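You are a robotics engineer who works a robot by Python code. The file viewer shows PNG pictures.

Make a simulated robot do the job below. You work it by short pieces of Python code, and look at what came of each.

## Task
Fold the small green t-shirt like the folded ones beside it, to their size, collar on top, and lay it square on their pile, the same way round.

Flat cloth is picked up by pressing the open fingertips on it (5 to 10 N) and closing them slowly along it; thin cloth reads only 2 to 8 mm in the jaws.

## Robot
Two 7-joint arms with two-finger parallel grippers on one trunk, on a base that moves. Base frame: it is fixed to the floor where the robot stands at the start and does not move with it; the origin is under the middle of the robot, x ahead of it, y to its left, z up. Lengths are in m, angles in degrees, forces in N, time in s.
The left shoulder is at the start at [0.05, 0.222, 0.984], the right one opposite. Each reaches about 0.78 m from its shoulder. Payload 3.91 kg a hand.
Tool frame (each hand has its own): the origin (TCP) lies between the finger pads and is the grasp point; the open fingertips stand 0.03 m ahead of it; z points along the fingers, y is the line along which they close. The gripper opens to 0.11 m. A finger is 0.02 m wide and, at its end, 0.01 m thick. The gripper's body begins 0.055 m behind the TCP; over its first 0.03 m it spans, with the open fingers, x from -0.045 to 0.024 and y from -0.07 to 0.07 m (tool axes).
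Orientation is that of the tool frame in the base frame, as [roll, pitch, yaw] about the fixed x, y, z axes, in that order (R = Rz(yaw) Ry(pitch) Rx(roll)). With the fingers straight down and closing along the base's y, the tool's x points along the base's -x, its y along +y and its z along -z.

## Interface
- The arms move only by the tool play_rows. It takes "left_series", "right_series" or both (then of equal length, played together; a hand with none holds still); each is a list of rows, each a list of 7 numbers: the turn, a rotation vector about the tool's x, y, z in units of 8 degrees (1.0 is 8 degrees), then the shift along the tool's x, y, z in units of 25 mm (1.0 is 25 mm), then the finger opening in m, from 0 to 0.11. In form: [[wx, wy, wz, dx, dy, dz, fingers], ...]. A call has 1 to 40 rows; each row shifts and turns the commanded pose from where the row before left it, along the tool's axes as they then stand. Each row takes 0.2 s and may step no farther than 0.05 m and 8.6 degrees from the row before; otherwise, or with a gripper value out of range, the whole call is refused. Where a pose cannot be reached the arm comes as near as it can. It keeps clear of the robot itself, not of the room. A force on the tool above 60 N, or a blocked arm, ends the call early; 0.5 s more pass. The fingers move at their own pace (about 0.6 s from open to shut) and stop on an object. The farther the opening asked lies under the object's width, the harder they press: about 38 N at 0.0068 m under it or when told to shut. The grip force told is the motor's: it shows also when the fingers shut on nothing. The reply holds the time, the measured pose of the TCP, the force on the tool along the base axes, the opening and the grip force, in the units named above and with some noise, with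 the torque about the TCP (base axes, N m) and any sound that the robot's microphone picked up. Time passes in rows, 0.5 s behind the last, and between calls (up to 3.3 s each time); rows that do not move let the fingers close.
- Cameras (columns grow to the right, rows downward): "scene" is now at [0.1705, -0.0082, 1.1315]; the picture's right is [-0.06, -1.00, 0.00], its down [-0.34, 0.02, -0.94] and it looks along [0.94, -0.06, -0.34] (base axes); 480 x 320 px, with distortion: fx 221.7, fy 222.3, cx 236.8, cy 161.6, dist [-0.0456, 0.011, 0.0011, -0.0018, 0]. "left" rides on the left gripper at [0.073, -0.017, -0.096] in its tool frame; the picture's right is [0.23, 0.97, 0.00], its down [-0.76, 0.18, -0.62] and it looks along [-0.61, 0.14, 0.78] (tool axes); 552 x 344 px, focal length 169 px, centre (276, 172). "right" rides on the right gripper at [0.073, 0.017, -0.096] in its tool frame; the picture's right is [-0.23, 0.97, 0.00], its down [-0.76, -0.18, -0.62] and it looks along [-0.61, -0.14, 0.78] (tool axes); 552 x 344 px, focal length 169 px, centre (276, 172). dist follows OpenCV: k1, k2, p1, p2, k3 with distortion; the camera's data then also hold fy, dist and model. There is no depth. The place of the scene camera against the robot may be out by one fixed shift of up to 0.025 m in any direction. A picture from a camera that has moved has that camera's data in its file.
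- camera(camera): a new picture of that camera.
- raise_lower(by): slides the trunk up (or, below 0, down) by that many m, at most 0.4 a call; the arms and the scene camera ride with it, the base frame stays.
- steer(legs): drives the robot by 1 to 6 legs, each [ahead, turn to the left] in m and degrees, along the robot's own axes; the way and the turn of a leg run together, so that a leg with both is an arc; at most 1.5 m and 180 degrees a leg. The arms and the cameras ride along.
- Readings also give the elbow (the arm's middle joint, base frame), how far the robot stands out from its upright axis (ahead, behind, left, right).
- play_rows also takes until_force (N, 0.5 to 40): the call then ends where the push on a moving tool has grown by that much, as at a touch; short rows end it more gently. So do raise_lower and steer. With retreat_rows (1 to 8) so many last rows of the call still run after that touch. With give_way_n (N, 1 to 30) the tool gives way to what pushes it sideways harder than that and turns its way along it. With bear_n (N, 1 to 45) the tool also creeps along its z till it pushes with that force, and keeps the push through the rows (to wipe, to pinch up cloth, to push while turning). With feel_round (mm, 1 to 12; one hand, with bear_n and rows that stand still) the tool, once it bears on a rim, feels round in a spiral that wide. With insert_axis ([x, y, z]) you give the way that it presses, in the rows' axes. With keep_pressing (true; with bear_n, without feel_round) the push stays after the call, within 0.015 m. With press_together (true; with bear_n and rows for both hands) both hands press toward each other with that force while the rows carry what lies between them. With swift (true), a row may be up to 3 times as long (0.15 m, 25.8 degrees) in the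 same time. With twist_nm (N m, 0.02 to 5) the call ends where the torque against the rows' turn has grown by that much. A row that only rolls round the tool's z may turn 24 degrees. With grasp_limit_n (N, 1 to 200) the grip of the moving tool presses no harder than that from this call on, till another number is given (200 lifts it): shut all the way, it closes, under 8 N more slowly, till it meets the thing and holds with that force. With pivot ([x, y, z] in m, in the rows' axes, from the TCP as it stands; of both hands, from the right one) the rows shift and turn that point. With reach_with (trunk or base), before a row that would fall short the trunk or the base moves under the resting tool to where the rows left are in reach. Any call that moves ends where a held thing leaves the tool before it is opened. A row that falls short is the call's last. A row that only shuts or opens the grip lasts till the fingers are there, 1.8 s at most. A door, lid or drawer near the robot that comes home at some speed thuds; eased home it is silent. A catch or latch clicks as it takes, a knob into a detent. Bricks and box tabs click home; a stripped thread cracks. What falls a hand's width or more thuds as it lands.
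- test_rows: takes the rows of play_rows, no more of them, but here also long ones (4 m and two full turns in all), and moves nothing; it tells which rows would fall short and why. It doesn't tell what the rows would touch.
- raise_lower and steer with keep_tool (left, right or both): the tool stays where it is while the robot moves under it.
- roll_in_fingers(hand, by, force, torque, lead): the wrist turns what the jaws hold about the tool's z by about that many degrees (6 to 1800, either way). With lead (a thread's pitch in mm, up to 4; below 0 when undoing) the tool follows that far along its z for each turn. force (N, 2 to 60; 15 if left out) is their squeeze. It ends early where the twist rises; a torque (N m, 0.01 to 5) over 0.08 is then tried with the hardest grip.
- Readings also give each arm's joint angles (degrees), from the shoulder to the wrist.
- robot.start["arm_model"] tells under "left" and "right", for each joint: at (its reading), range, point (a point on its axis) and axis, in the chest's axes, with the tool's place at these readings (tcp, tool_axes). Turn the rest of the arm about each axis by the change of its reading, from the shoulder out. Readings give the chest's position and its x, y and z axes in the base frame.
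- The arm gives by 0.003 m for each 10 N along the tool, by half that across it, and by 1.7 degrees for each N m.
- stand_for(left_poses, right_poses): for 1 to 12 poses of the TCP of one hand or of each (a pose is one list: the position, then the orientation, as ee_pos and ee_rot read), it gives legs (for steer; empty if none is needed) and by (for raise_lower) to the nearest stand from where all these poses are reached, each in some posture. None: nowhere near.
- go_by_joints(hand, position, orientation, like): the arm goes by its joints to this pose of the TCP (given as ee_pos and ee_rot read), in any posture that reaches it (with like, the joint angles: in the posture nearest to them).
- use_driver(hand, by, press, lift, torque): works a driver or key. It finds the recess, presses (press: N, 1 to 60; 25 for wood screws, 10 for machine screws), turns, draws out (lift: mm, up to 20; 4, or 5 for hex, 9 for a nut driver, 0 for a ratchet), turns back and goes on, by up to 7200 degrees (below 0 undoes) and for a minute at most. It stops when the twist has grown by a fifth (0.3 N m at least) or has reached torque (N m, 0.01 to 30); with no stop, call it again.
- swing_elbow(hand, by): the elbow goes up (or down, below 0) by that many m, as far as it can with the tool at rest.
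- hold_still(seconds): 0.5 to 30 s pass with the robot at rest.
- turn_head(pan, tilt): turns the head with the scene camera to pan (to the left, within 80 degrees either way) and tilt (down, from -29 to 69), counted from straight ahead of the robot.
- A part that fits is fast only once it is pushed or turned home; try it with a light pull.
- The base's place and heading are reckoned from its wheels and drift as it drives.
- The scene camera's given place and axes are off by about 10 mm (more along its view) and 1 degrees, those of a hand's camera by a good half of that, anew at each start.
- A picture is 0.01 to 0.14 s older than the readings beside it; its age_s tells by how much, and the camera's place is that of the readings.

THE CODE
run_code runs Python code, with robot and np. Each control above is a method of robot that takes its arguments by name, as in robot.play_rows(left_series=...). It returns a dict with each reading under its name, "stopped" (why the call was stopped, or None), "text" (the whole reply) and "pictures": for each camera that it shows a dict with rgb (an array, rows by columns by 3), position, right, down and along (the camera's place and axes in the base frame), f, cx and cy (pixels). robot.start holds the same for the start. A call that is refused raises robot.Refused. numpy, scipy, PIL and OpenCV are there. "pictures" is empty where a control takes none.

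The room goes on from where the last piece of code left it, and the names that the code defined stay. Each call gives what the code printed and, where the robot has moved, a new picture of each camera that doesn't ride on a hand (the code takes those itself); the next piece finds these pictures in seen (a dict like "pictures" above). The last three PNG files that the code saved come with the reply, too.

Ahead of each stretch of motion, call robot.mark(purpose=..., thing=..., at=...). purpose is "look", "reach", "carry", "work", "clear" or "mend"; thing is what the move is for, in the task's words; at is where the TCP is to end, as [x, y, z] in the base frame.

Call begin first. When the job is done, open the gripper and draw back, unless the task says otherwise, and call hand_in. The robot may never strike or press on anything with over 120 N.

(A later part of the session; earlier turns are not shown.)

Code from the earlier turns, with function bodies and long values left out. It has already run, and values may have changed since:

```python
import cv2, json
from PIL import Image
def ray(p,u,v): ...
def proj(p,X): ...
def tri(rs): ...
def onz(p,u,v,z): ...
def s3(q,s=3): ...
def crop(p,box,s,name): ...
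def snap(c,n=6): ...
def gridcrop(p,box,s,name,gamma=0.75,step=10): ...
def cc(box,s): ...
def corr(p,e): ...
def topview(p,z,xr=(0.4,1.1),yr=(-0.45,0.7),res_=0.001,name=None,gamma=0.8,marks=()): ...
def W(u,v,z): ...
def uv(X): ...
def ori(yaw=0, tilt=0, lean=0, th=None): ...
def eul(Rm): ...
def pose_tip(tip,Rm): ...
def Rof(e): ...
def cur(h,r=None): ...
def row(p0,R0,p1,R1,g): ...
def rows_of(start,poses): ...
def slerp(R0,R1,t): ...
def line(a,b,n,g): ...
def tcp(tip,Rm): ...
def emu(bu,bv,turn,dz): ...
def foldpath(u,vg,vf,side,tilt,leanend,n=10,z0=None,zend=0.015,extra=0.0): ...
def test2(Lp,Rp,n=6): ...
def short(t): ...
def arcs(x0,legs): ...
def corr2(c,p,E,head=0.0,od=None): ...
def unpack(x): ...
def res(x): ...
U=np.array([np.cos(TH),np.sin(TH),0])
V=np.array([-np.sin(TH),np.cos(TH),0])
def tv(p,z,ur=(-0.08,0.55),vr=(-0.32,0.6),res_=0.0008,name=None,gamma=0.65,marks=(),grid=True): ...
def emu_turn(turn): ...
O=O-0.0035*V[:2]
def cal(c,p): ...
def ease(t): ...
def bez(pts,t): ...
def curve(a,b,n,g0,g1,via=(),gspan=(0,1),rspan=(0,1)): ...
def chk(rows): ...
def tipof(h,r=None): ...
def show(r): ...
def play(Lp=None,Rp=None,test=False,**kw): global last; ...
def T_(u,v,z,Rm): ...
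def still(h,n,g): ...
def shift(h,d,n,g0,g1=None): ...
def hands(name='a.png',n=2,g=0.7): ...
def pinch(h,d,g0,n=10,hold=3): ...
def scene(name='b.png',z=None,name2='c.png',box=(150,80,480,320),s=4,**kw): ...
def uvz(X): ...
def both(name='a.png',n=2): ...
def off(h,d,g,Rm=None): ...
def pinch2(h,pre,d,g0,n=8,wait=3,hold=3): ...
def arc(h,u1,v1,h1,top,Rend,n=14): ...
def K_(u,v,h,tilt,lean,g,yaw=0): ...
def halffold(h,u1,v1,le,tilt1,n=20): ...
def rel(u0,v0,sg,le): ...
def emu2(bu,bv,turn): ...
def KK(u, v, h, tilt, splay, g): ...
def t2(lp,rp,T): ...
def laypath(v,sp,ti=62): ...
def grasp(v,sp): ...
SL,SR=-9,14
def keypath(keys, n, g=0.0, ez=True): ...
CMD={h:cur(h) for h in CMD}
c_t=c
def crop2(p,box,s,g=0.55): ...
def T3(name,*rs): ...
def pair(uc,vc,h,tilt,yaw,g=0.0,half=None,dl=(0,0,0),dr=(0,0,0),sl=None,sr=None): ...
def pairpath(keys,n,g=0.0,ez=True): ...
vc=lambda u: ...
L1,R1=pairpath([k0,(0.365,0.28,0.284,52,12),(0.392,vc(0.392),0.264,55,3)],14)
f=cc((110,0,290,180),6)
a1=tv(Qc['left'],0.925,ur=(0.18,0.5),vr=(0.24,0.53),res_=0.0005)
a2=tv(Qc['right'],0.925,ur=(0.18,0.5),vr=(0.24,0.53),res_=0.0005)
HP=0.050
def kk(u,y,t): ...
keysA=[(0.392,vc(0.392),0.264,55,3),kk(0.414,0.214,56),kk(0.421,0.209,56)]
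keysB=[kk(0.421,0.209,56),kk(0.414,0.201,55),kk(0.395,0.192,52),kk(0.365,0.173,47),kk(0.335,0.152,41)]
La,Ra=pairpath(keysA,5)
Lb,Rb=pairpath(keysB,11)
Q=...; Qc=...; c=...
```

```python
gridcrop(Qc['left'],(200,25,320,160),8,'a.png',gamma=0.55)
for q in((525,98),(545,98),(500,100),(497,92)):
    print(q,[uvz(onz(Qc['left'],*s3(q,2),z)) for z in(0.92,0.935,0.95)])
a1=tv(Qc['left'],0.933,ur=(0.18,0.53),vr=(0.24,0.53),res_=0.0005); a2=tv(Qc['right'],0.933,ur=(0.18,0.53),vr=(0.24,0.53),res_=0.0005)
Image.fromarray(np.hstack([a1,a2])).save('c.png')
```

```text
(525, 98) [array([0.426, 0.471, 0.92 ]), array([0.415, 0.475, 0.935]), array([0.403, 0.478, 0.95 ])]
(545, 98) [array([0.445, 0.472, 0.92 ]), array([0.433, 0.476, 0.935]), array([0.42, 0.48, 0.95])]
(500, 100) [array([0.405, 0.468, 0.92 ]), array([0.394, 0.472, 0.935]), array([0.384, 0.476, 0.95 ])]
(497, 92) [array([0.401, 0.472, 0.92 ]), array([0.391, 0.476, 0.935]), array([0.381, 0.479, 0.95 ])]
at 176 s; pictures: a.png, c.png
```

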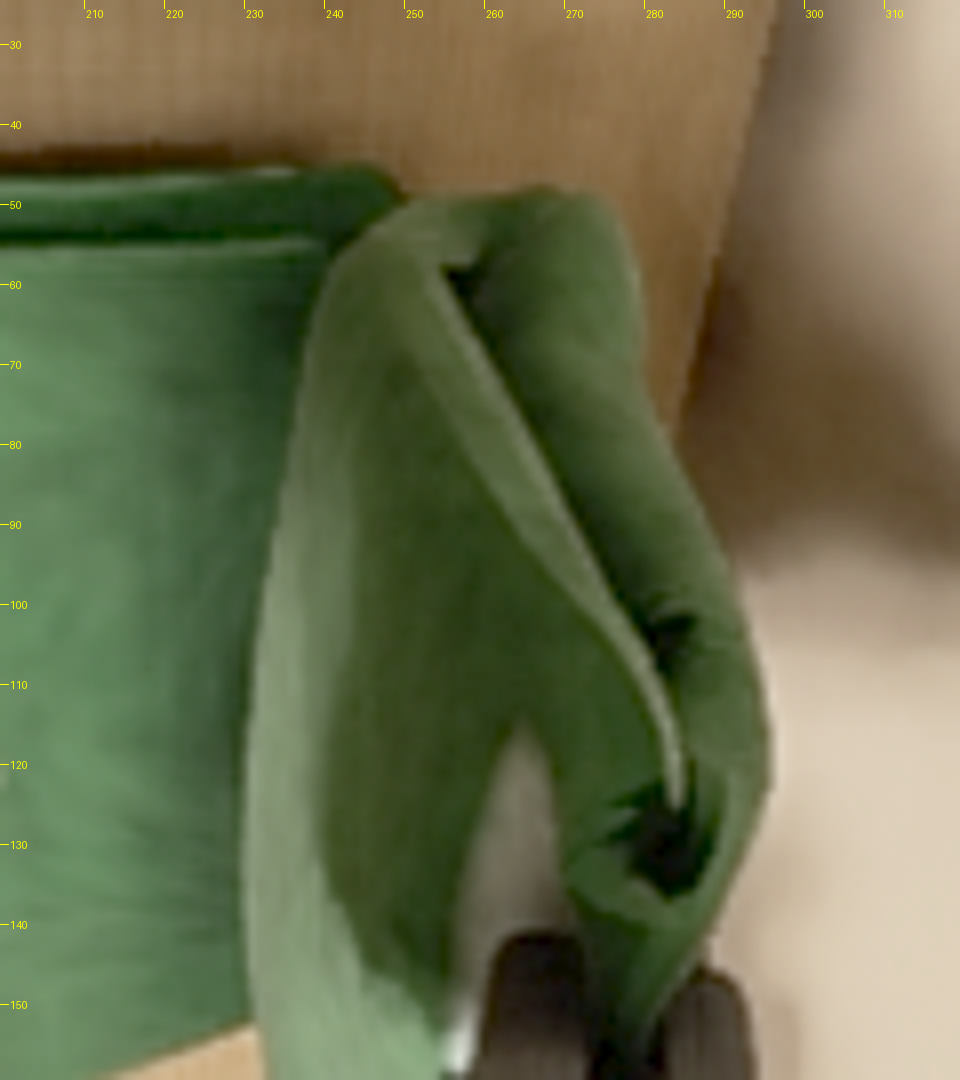

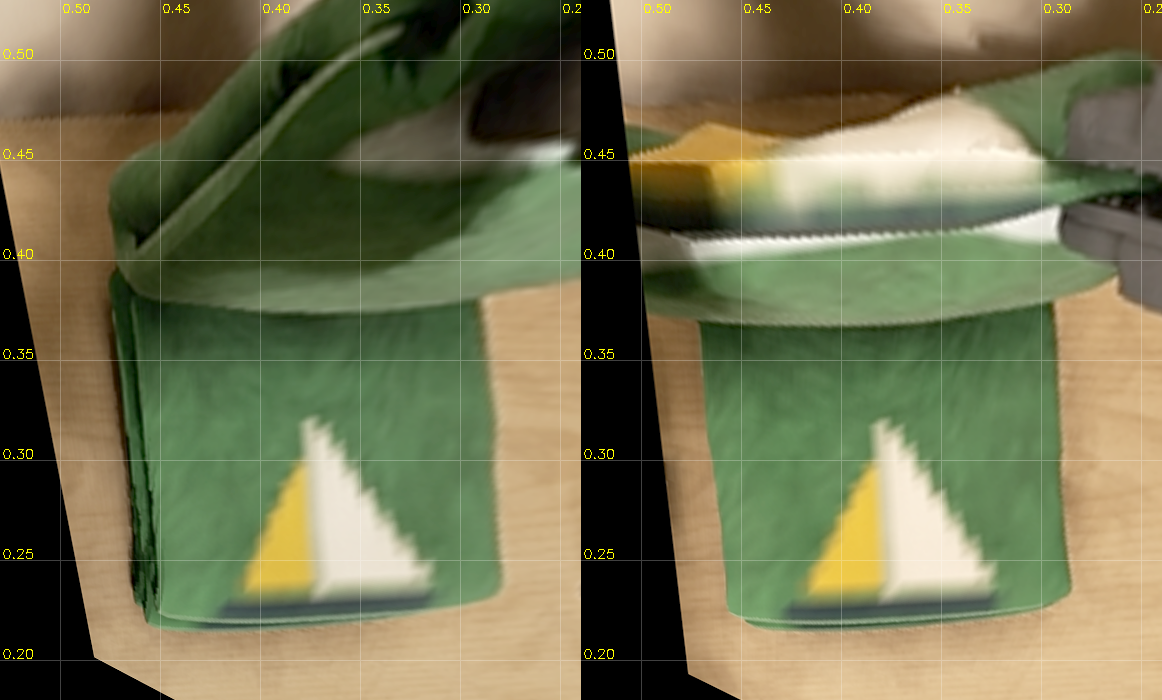

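```python
keysC=[kk(0.335,0.152,41),kk(0.30,0.123,33),kk(0.272,0.088,24),kk(0.26,0.06,17)]
Lc,Rc=pairpath(keysC,10)
robot.mark(purpose='carry',thing='folded green t-shirt onto the pile',at=[float(x) for x in Lc[-1][0]])
def look3(z=0.95):
    global c,Q,Qc
    c=scene('b.png',name2=None,box=(110,40,290,180),s=6); Q={h:snap(h,4) for h in('left','right')}; Qc={h:cal(h,Q[h]) for h in Q}
    a_=np.vstack([Q[h]['rgb'][0:230,90:460] for h in Q]); a_=(255*(a_/255.)**0.65).astype(np.uint8)
    Image.fromarray(a_).resize((370*3,460*3),Image.BICUBIC).save('a.png')
    Image.fromarray(np.hstack([tv(p_,z,ur=(0.17,0.5),vr=(0.24,0.53),res_=0.0006) for p_ in(Qc['left'],Qc['right'],c)])).save('c.png')
if play(Lc,Rc): look3()
```

```text
t 178.4 stopped None
left tip uvz [0.2562 0.4322 0.9926] F [-1.5, 0.8, -0.2] gap 0.0065 grip 21.6 elbow [-0.08  0.56  1.21] q [100.2, 26.5, -101.7, 64.0, 101.8, -68.2, -64.0]
right tip uvz [0.2624 0.315  0.9927] F [0.8, -1.0, 0.3] gap 0.005 grip 38.1 elbow [0.06 0.01 1.2 ] q [97.7, 7.1, -97.1, 60.6, -88.8, 68.2, -28.6]
["left joints allow a turn about the tool's z of: [100.0, -240.0]", "right joints allow a turn about the tool's z of: [200.0, -140.0]"]
at 178 s; pictures: scene, b.png, a.png, c.png
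```

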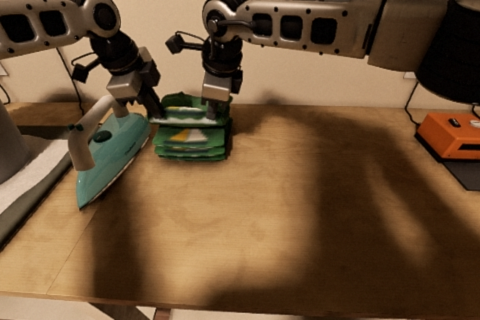

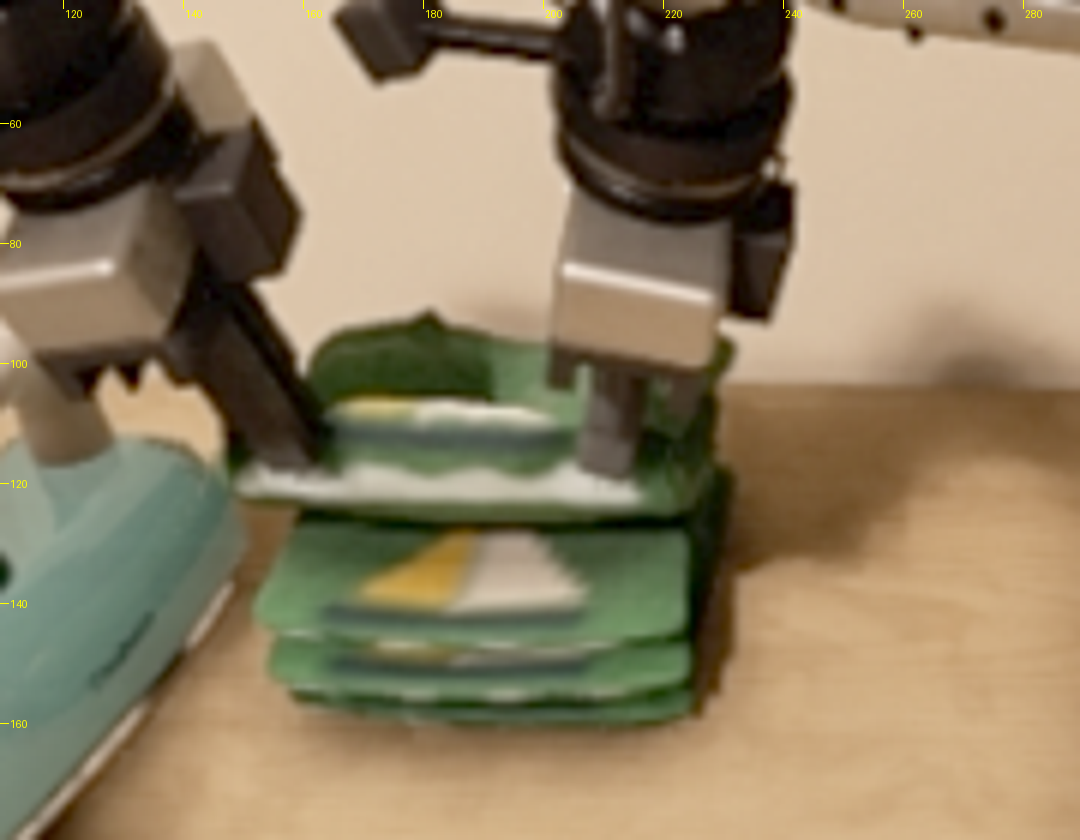

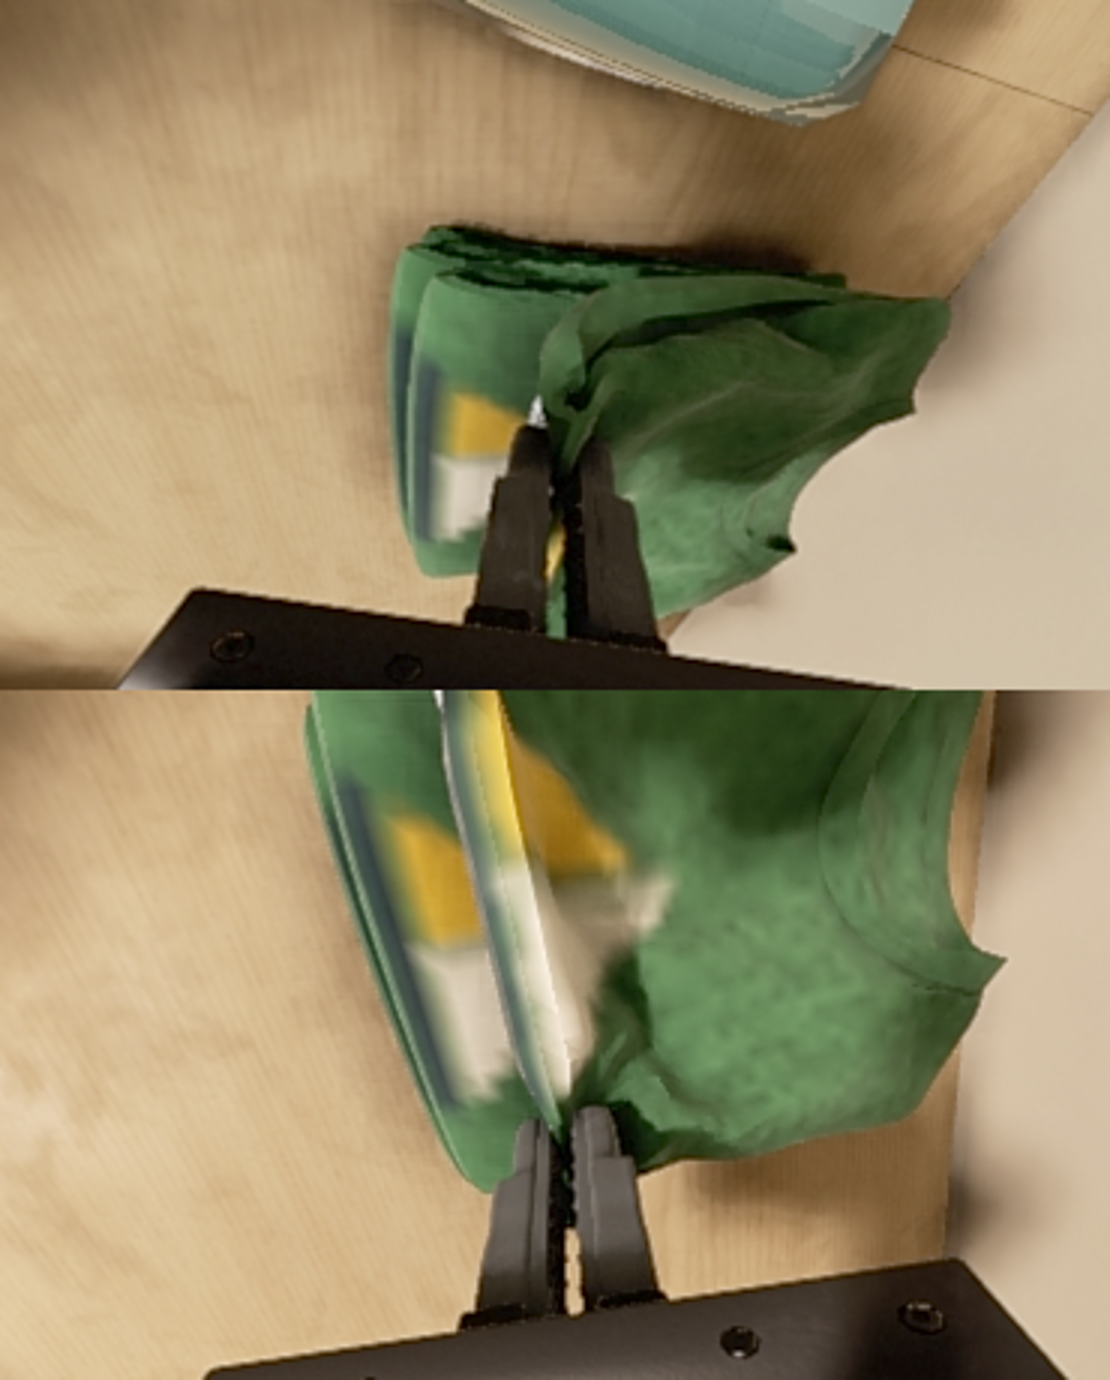

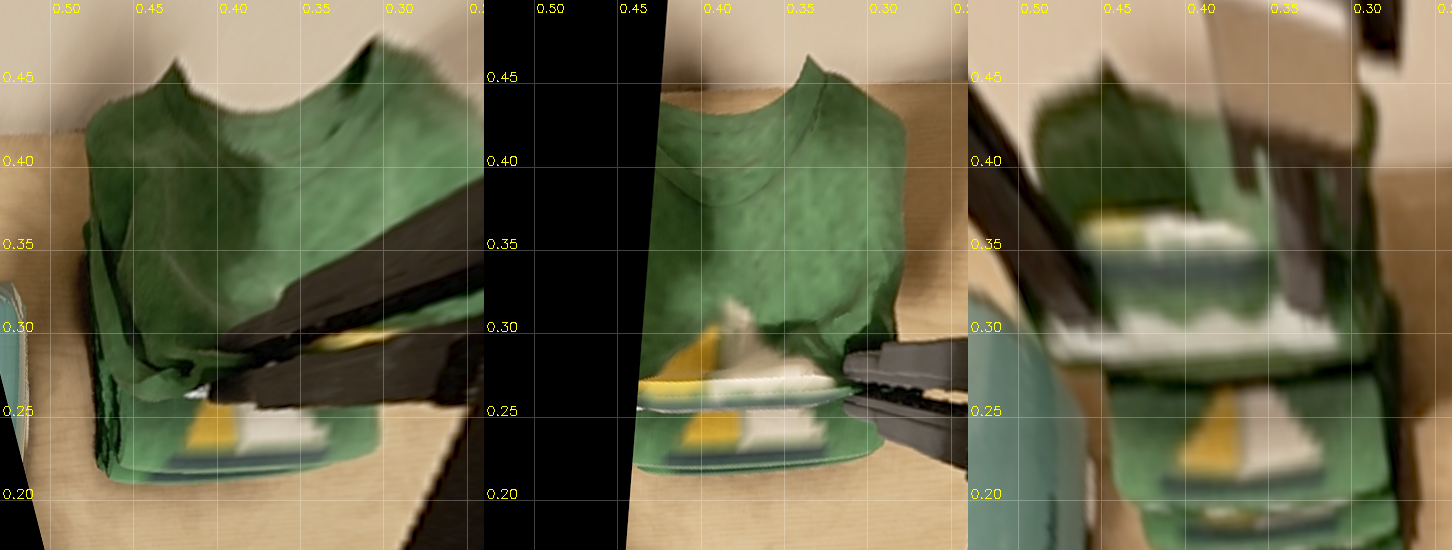

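```python
f=cc((110,40,290,180),6); fl=cc((90,0,460,230),3); fr=lambda x,y:fl(x,y-690)
T3('L collar tip',ray(c,*f(430,312)),ray(Qc['left'],*fl(914,413)))
T3('R collar tip',ray(Qc['right'],*fr(1006,960)),ray(Qc['left'],*fl(795,548)))
T3('L shoulder',ray(c,*f(318,345)),ray(Qc['left'],*fl(948,302)))
T3('R shoulder',ray(c,*f(735,345)),ray(Qc['right'],*fr(915,1115)))
T3('pile front L',ray(c,*f(256,612)),ray(Qc['left'],*fl(437,275)))
T3('pile front R',ray(c,*f(686,628)),ray(Qc['right'],*fr(487,1190)),ray(Qc['left'],*fl(428,574)))
T3('pile 2nd front L',ray(c,*f(270,665)),ray(Qc['left'],*fl(405,250)))
T3('my fold L corner',ray(c,*f(226,478)),ray(Qc['left'],*fl(545,350)))
```

```text
L collar tip [0.434 0.436 0.965] [0.0019, 0.0019]
R collar tip [0.441 0.338 0.97 ] [0.0012, 0.0012]
L shoulder [0.403 0.483 0.961] [0.0022, 0.0022]
R shoulder [0.418 0.282 0.96 ] [0.0007, 0.0007]
pile front L [0.225 0.451 0.935] [0.0006, 0.0006]
pile front R [0.235 0.283 0.932] [0.0016, 0.0026, 0.0017]
pile 2nd front L [0.217 0.448 0.914] [0.0011, 0.0011]
my fold L corner [0.247 0.458 0.983] [0.0004, 0.0004]
at 178 s; pictures: none, as the robot has not moved
```

```python
keysD=[kk(0.26,0.06,17),kk(0.2545,0.04,11),kk(0.2525,0.022,6)]
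Ld,Rd=pairpath(keysD,6)
robot.mark(purpose='carry',thing='folded green t-shirt onto the pile',at=[float(x) for x in Ld[-1][0]])
if play(Ld,Rd): look3()
```

```text
t 180.0 stopped None
left tip uvz [0.2489 0.4315 0.9573] F [-0.8, -0.8, 3.1] gap 0.0065 grip 21.3 elbow [-0.06  0.53  1.19] q [96.0, 18.4, -102.8, 47.9, 108.6, -77.2, -72.0]
right tip uvz [0.2546 0.3146 0.9583] F [0.3, -1.1, 6.3] gap 0.005 grip 38.0 elbow [0.06 0.03 1.18] q [92.6, 2.3, -94.4, 47.1, -81.5, 73.7, -38.0]
["left joints allow a turn about the tool's z of: [100.0, -250.0]", "right joints allow a turn about the tool's z of: [210.0, -130.0]"]
at 180 s; pictures: scene, b.png, a.png, c.png
```

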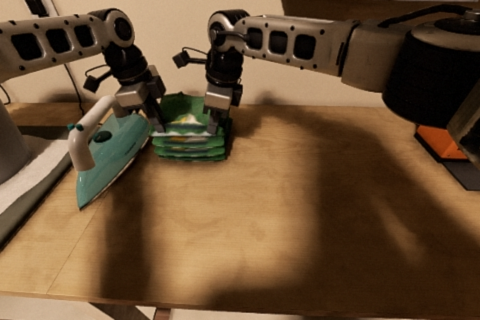

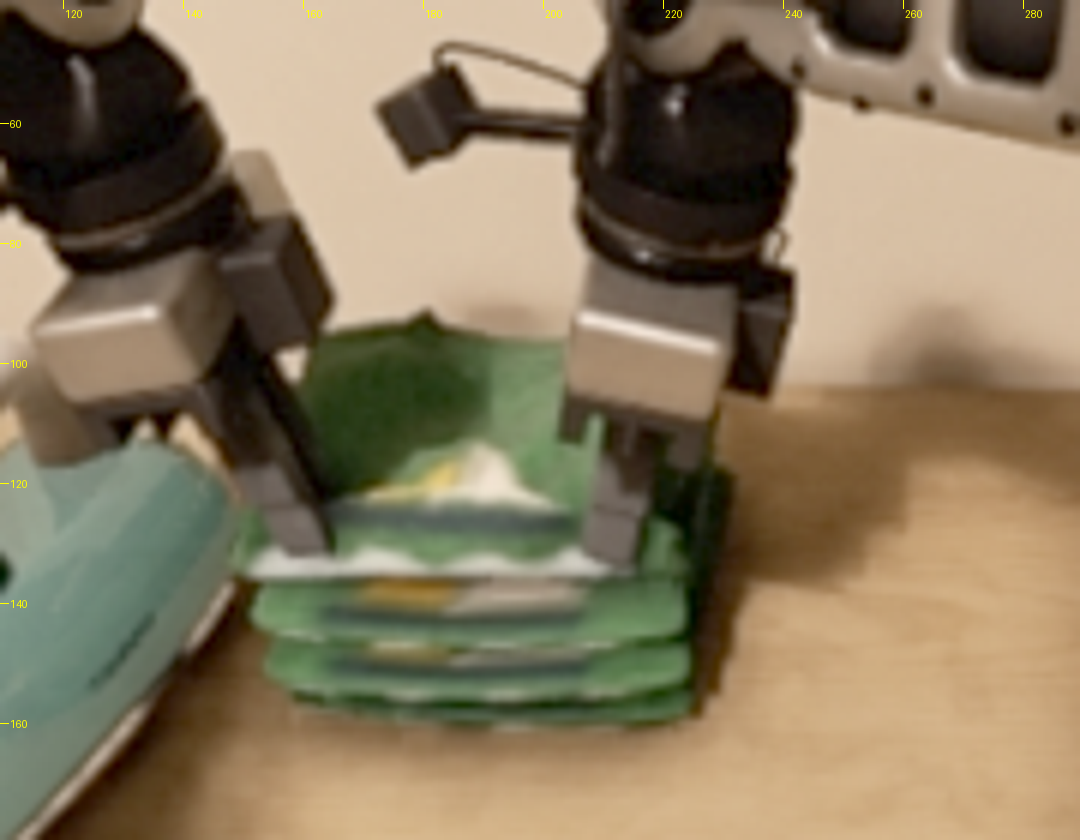

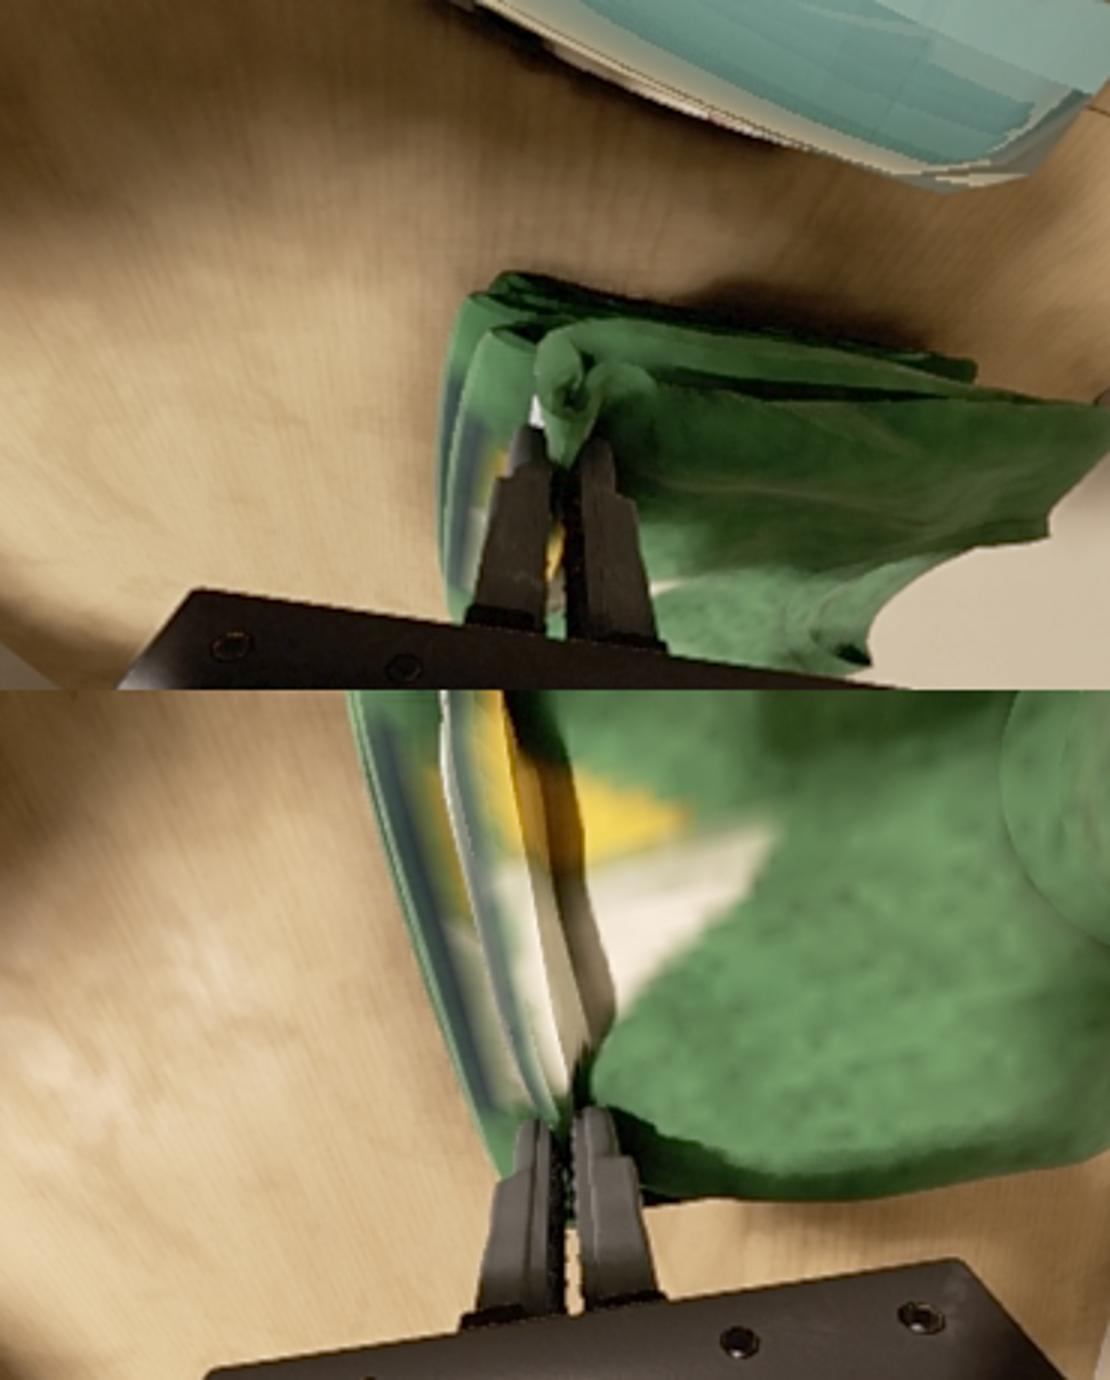

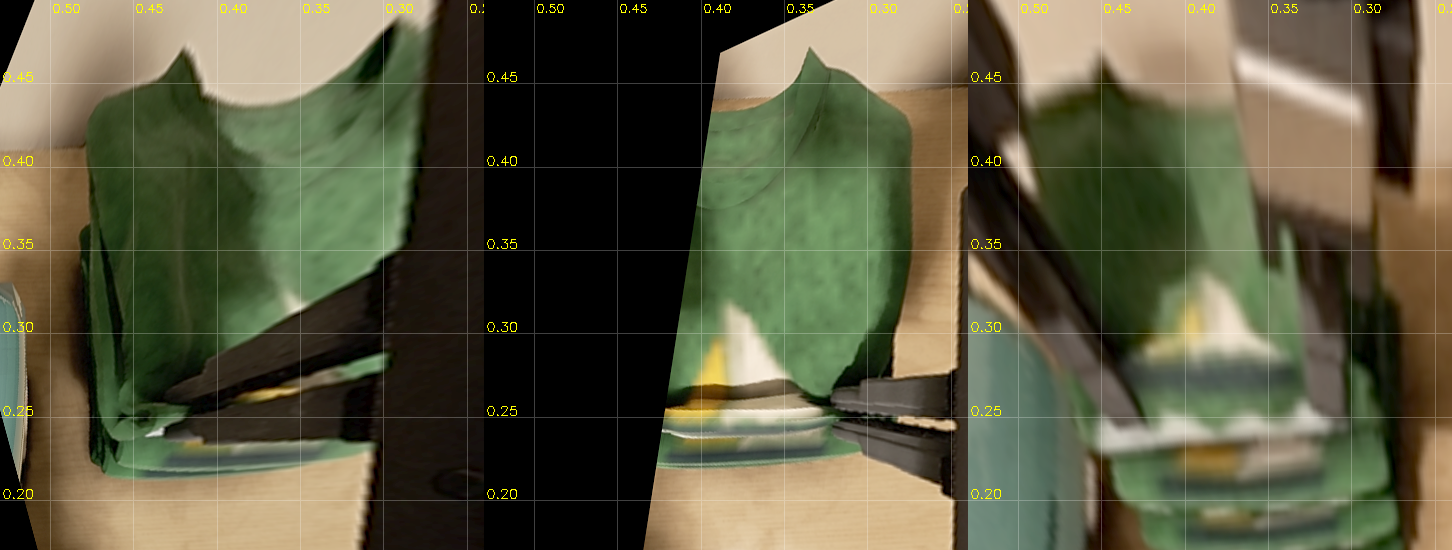

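```python
Lo=[];Ro=[]
for u_,y_,g_ in[(0.251,0.025,0.014),(0.248,0.027,0.022),(0.245,0.028,0.03),(0.242,0.029,0.038),(0.240,0.031,0.044),(0.239,0.038,0.048),(0.239,0.052,0.048),(0.24,0.07,0.048),(0.241,0.088,0.048),(0.242,0.1,0.048),(0.242,0.105,0.048)]:
    a_,b_=pair(u_,vc(0.2525)-0.001,HP+y_,6+ (y_-0.025)*80,3,g_); Lo.append(a_); Ro.append(b_)
robot.mark(purpose='clear',thing='folded green t-shirt',at=[float(x) for x in Lo[-1][0]])
if play(Lo,Ro): look3(0.955)
```

```text
t 182.7 stopped None
left tip uvz [0.2389 0.4324 1.0372] F [-1.6, 0.1, -0.7] gap 0.0482 grip 0.0 elbow [-0.08  0.56  1.23] q [105.1, 25.3, -101.2, 61.5, 106.8, -77.6, -65.0]
right tip uvz [0.2446 0.3145 1.0376] F [-0.4, 0.6, 1.5] gap 0.0479 grip 0.3 elbow [0.06 0.01 1.22] q [101.3, 6.5, -93.1, 58.7, -83.3, 75.9, -30.1]
["left joints allow a turn about the tool's z of: [100.0, -250.0]", "right joints allow a turn about the tool's z of: [200.0, -140.0]"]
at 183 s; pictures: scene, b.png, a.png, c.png
```

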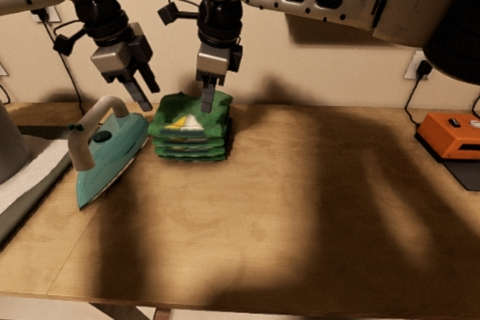

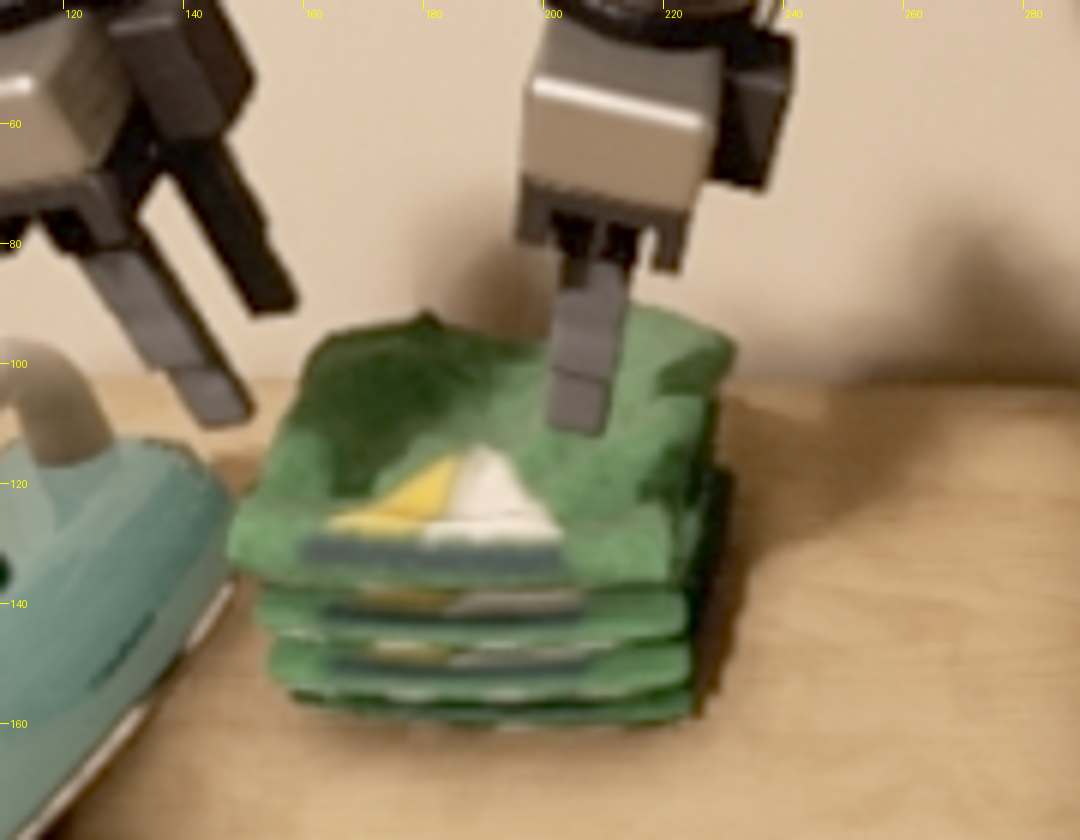

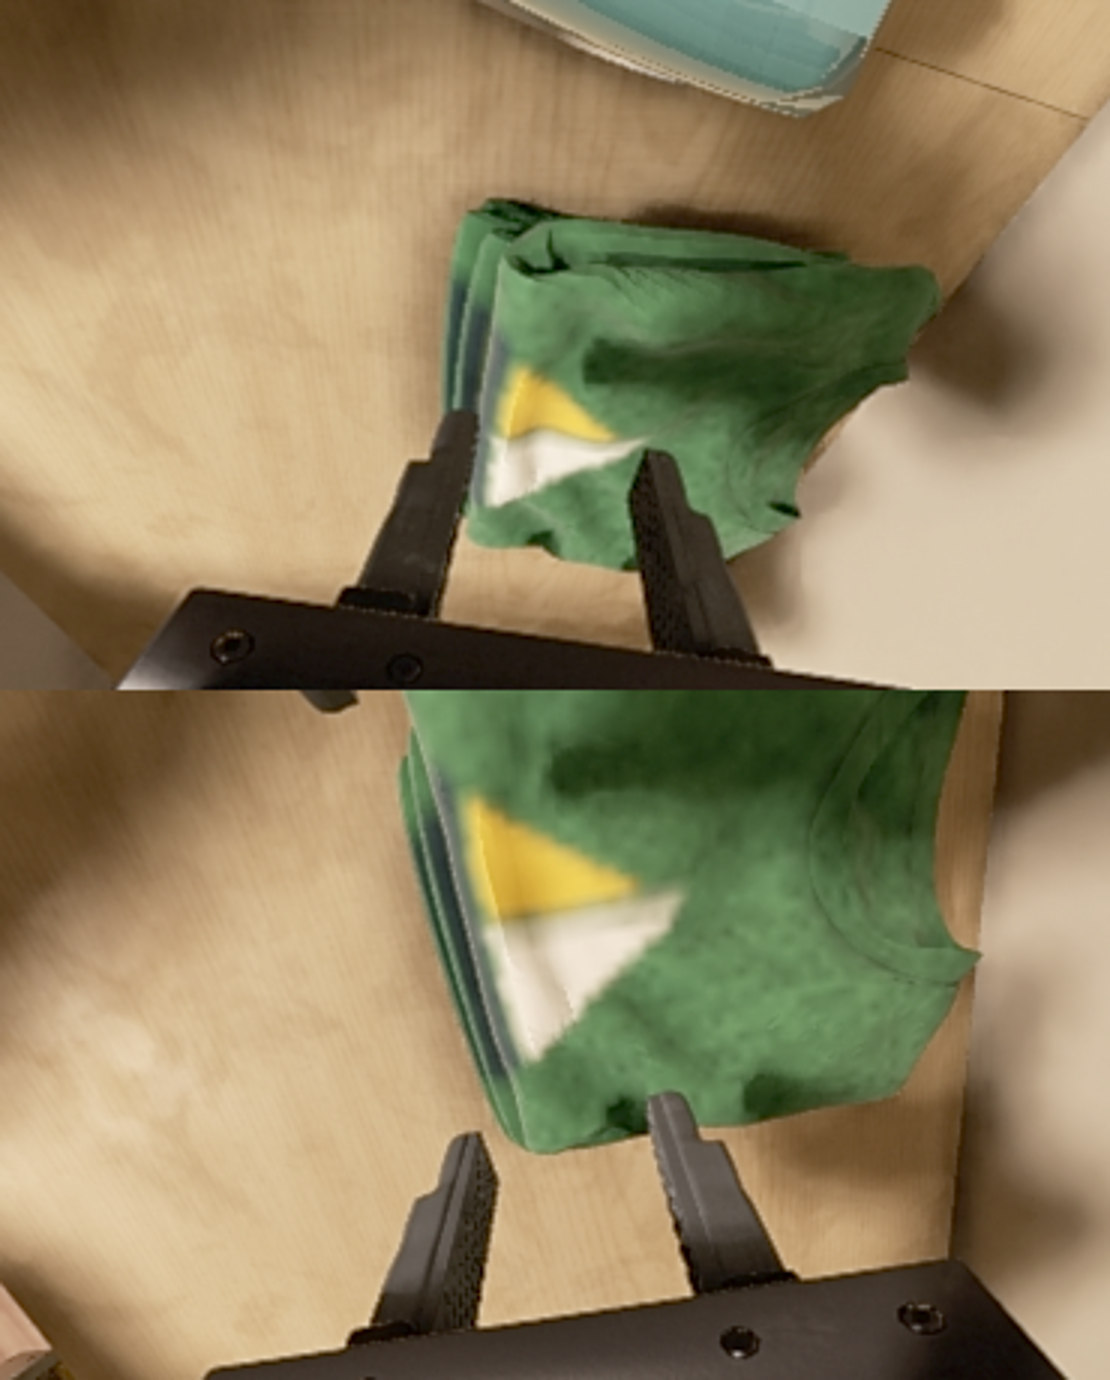

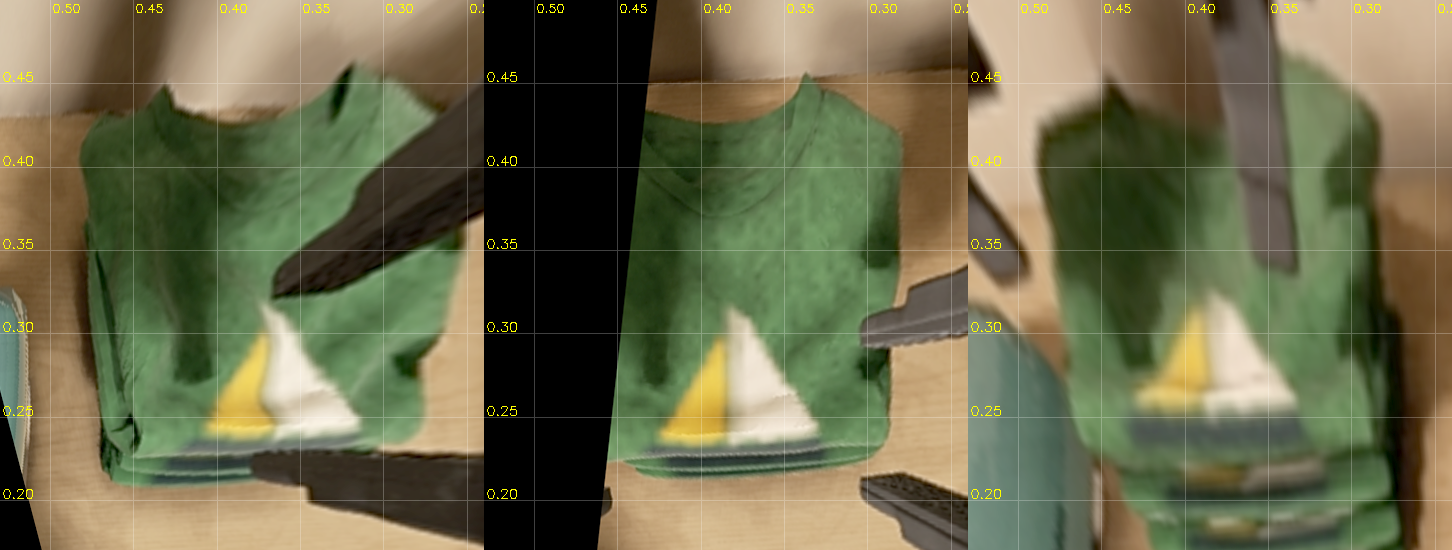

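```python
Q={h:snap(h,10) for h in('left','right')}; Qc={h:cal(h,Q[h]) for h in Q}; c=cal('scene',snap('scene',10))
f=cc((110,40,290,180),6)
T3('L collar tip',ray(c,*f(428,312)),ray(Qc['left'],*fl(906,379)))
T3('R collar tip',ray(Qc['right'],*fr(982,956)),ray(Qc['left'],*fl(801,516)))
T3('L shoulder',ray(c,*f(318,343)),ray(Qc['left'],*fl(928,270)))
T3('R shoulder',ray(c,*f(735,345)),ray(Qc['right'],*fr(900,1093)))
T3('sail tip',ray(c,*f(482,447)),ray(Qc['right'],*fr(685,890)),ray(Qc['left'],*fl(648,440)))
T3('yellow L',ray(c,*f(326,525)),ray(Qc['right'],*fr(468,797)),ray(Qc['left'],*fl(521,368)))
T3('white R',ray(c,*f(563,537)),ray(Qc['right'],*fr(530,1063)),ray(Qc['left'],*fl(488,506)))
T3('front L',ray(c,*f(228,548)),ray(Qc['left'],*fl(503,252)))
T3('front R',ray(c,*f(668,570)),ray(Qc['right'],*fr(535,1152)),ray(Qc['left'],*fl(474,543)))
from scipy import ndimage as ndi
def rect(p,z,ur,vr,res_):
    us=np.arange(ur[1],ur[0],-res_); vs=np.arange(vr[1],vr[0],-res_)
    A,B=np.meshgrid(us,vs,indexing='ij'); X=np.array([*O,z])+A.reshape(-1,1)*U+B.reshape(-1,1)*V
    q,dep=proj(p,X); m=q.reshape(*A.shape,2).astype(np.float32)
    return cv2.remap(np.log(p['rgb'].astype(np.float32).mean(2)+8),m[...,0],m[...,1],cv2.INTER_CUBIC),us,vs
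zs=np.arange(0.925,0.995,0.002); S=[]
for z in zs:
    a_,us,vs=rect(Qc['left'],z,(0.2,0.47),(0.26,0.5),0.001); b_,_,_=rect(Qc['right'],z,(0.2,0.47),(0.26,0.5),0.001)
    hp=lambda x:ndi.gaussian_filter(x,1)-ndi.gaussian_filter(x,5)
    a_=hp(a_); b_=hp(b_); G=lambda x:ndi.gaussian_filter(x,8)
    S.append(G(a_*b_)/np.sqrt(G(a_*a_)*G(b_*b_)+1e-10))
S=np.array(S); Z=zs[S.argmax(0)]; C_=S.max(0)
print('v   ',' '.join(f'{v:5.2f}' for v in vs[::20]))
for i in range(0,len(us),20): print(f'{us[i]:.2f}',' '.join(f'{Z[i,j]:5.3f}' if C_[i,j]>0.45 else '  -  ' for j in range(0,len(vs),20)))
gridcrop(c,(135,80,250,170),9,'b.png',gamma=0.55)
gridcrop(Qc['left'],(220,50,420,200),6,'a.png',gamma=0.6)
```

```text
L collar tip [0.434 0.437 0.965] [0.0014, 0.0014]
R collar tip [0.439 0.338 0.972] [0.0003, 0.0003]
L shoulder [0.403 0.483 0.961] [0.0005, 0.0005]
R shoulder [0.416 0.282 0.961] [0.0004, 0.0004]
sail tip [0.314 0.38  0.962] [0.0021, 0.0026, 0.0017]
yellow L [0.237 0.418 0.972] [0.0017, 0.0017, 0.0019]
white R [0.241 0.329 0.967] [0.0015, 0.002, 0.0009]
front L [0.226 0.455 0.964] [0.0013, 0.0013]
front R [0.237 0.288 0.959] [0.0017, 0.0025, 0.0027]
v     0.50  0.48  0.46  0.44  0.42  0.40  0.38  0.36  0.34  0.32  0.30  0.28
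0.47   -     -     -     -   0.955   -   0.957 0.993 0.989 0.993 0.993 0.965
0.45   -     -     -     -     -     -     -   0.989 0.971   -     -     -  
0.43   -     -     -   0.963 0.963 0.959 0.955   -   0.971   -     -     -  
0.41   -     -     -     -     -   0.959 0.959 0.975 0.975 0.983   -     -  
0.39   -     -     -     -     -     -   0.963 0.967 0.977   -     -     -  
0.37   -     -     -     -     -   0.969 0.967 0.971   -     -     -     -  
0.35   -     -     -   0.959   -   0.963 0.965   -     -     -     -     -  
0.33   -     -     -   0.935   -   0.967   -     -     -     -   0.983   -  
0.31   -     -     -   0.939 0.967 0.967 0.967   -     -     -     -     -  
0.29   -     -   0.925   -   0.971 0.971 0.969 0.967 0.969 0.969 0.967   -  
0.27   -     -     -     -   0.971 0.973 0.969 0.967 0.969 0.967 0.967 0.965
0.25   -     -     -     -   0.971 0.971 0.971 0.971 0.971 0.969   -   0.965
0.23   -     -     -   0.965 0.949 0.953 0.971 0.971 0.965 0.949 0.941   -  
0.21   -     -     -     -   0.937 0.937 0.937 0.931   -     -     -     -
at 183 s; pictures: b.png, a.png
```

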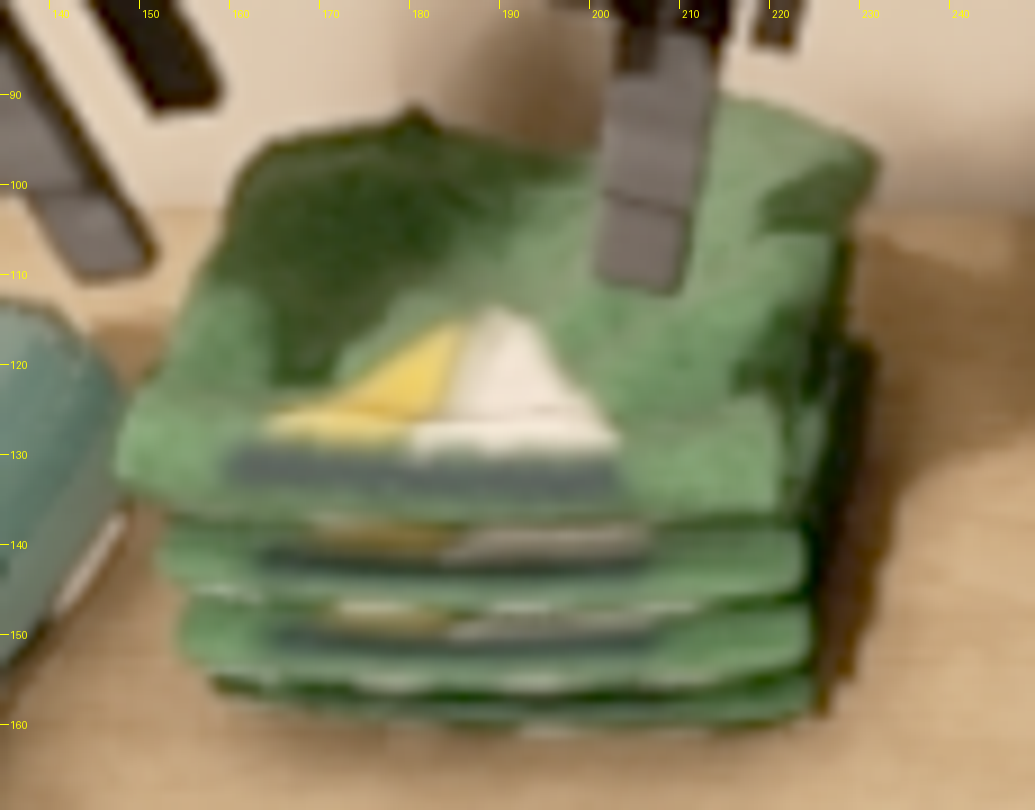

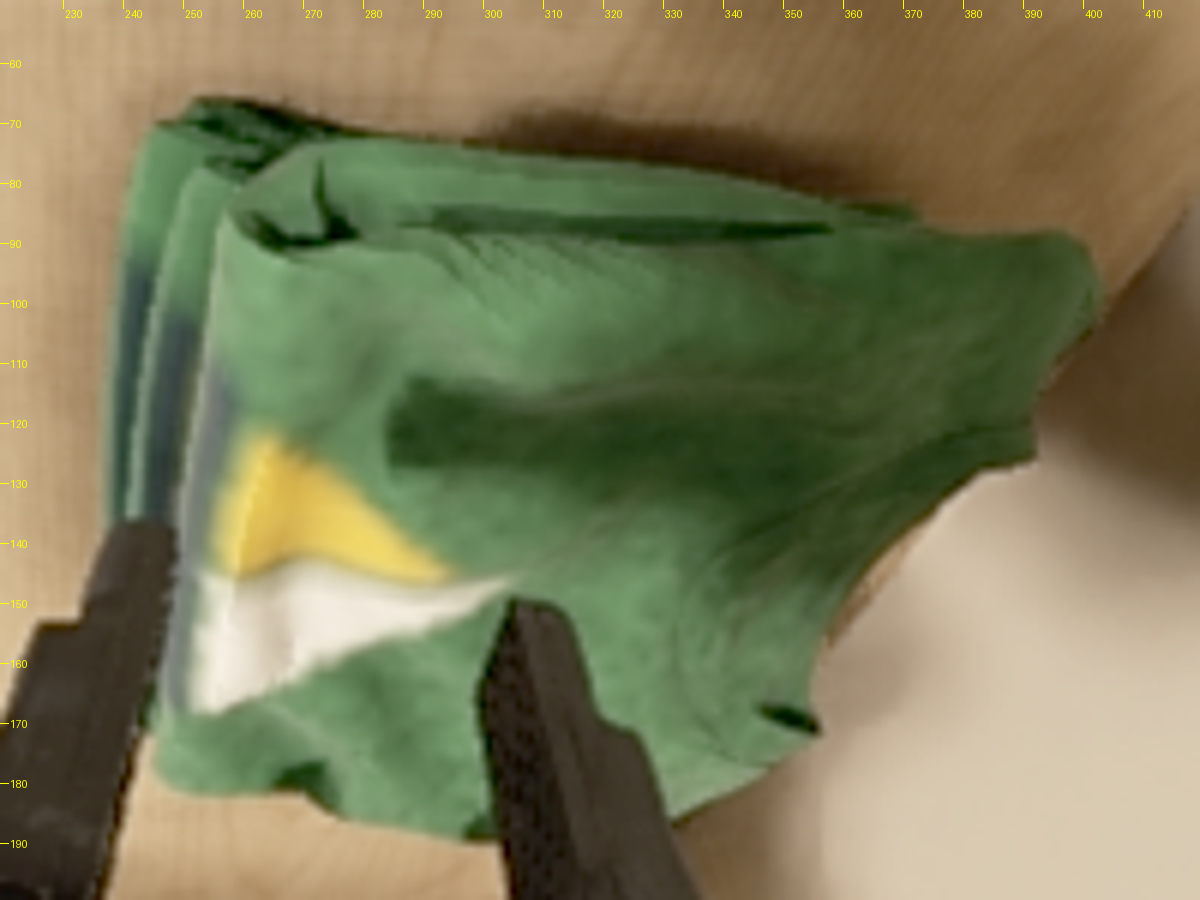

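```python
el=KK(0.10,0.43,0.21,15,SL,0.06); er=KK(0.11,0.17,0.21,15,SR,0.06)
robot.mark(purpose='clear',thing='pile of folded t-shirts',at=[float(x) for x in el[0]])
if play(curve(CMD['left'],el[:2],9,0.048,0.06),curve(CMD['right'],er[:2],9,0.048,0.06)):
    c=cal('scene',snap('scene',10)); gridcrop(c,(135,75,255,170),9,'b.png',gamma=0.55)
    Q=both('a.png',4); Qc={h:cal(h,Q[h]) for h in Q}
    Image.fromarray(np.hstack([tv(Qc['left'],0.96,ur=(0.17,0.5),vr=(0.24,0.53),res_=0.0006),tv(c,0.965,ur=(0.17,0.5),vr=(0.24,0.53),res_=0.0006),tv(c_t,0.933,ur=(0.17,0.5),vr=(0.24,0.53),res_=0.0006)])).save('c.png')
```

```text
Traceback (most recent call last):
  File "code84", line 1, in <module>
    el=KK(0.10,0.43,0.21,15,SL,0.06); er=KK(0.11,0.17,0.21,15,SR,0.06)
  File "code59", line 10, in KK
    return (tcp(W(u,v,ZC+h),Rm),Rm,g)
                ~^^^^^^^^^^
  File "code6", line 4, in W
    def W(u,v,z): return np.array([*O,0])+u*U+v*V+z*Z
                         ~~~~~~~~~~~~~~~~~~~~~~~~^~~~
ValueError: operands could not be broadcast together with shapes (3,) (270,240)
at 183 s; pictures: none, as the robot has not moved
```

```python
Zmap=Z; Z=np.array([0,0,1.])
print(uvz(W(0.1,0.43,1.0)))
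el=KK(0.10,0.43,0.21,15,SL,0.06); er=KK(0.11,0.17,0.21,15,SR,0.06)
robot.mark(purpose='clear',thing='pile of folded t-shirts',at=[float(x) for x in el[0]])
if play(curve(CMD['left'],el[:2],9,0.048,0.06),curve(CMD['right'],er[:2],9,0.048,0.06)):
    c=cal('scene',snap('scene',10)); gridcrop(c,(135,75,255,170),9,'b.png',gamma=0.55)
    Q=both('a.png',4); Qc={h:cal(h,Q[h]) for h in Q}
    Image.fromarray(np.hstack([tv(Qc['left'],0.96,ur=(0.17,0.5),vr=(0.24,0.53),res_=0.0006),tv(c,0.965,ur=(0.17,0.5),vr=(0.24,0.53),res_=0.0006),tv(c_t,0.933,ur=(0.17,0.5),vr=(0.24,0.53),res_=0.0006)])).save('c.png')
```

```text
[0.1  0.43 1.  ]
t 185.0 stopped None
left tip uvz [0.1    0.4301 1.0929] F [-1.7, -1.1, -1.4] gap 0.0605 grip 0.1 elbow [-0.18  0.64  1.26] q [118.2, 48.4, -99.6, 103.2, 106.4, -80.3, -44.7]
right tip uvz [0.1098 0.1705 1.0926] F [-1.5, -0.1, 0.4] gap 0.059 grip 0.1 elbow [ 0.02 -0.17  1.26] q [113.4, 41.1, -89.8, 113.9, -80.2, 80.7, -8.7]
["left joints allow a turn about the tool's z of: [130.0, -230.0]", "right joints allow a turn about the tool's z of: [180.0, -160.0]"]
at 185 s; pictures: scene, b.png, a.png, c.png
```

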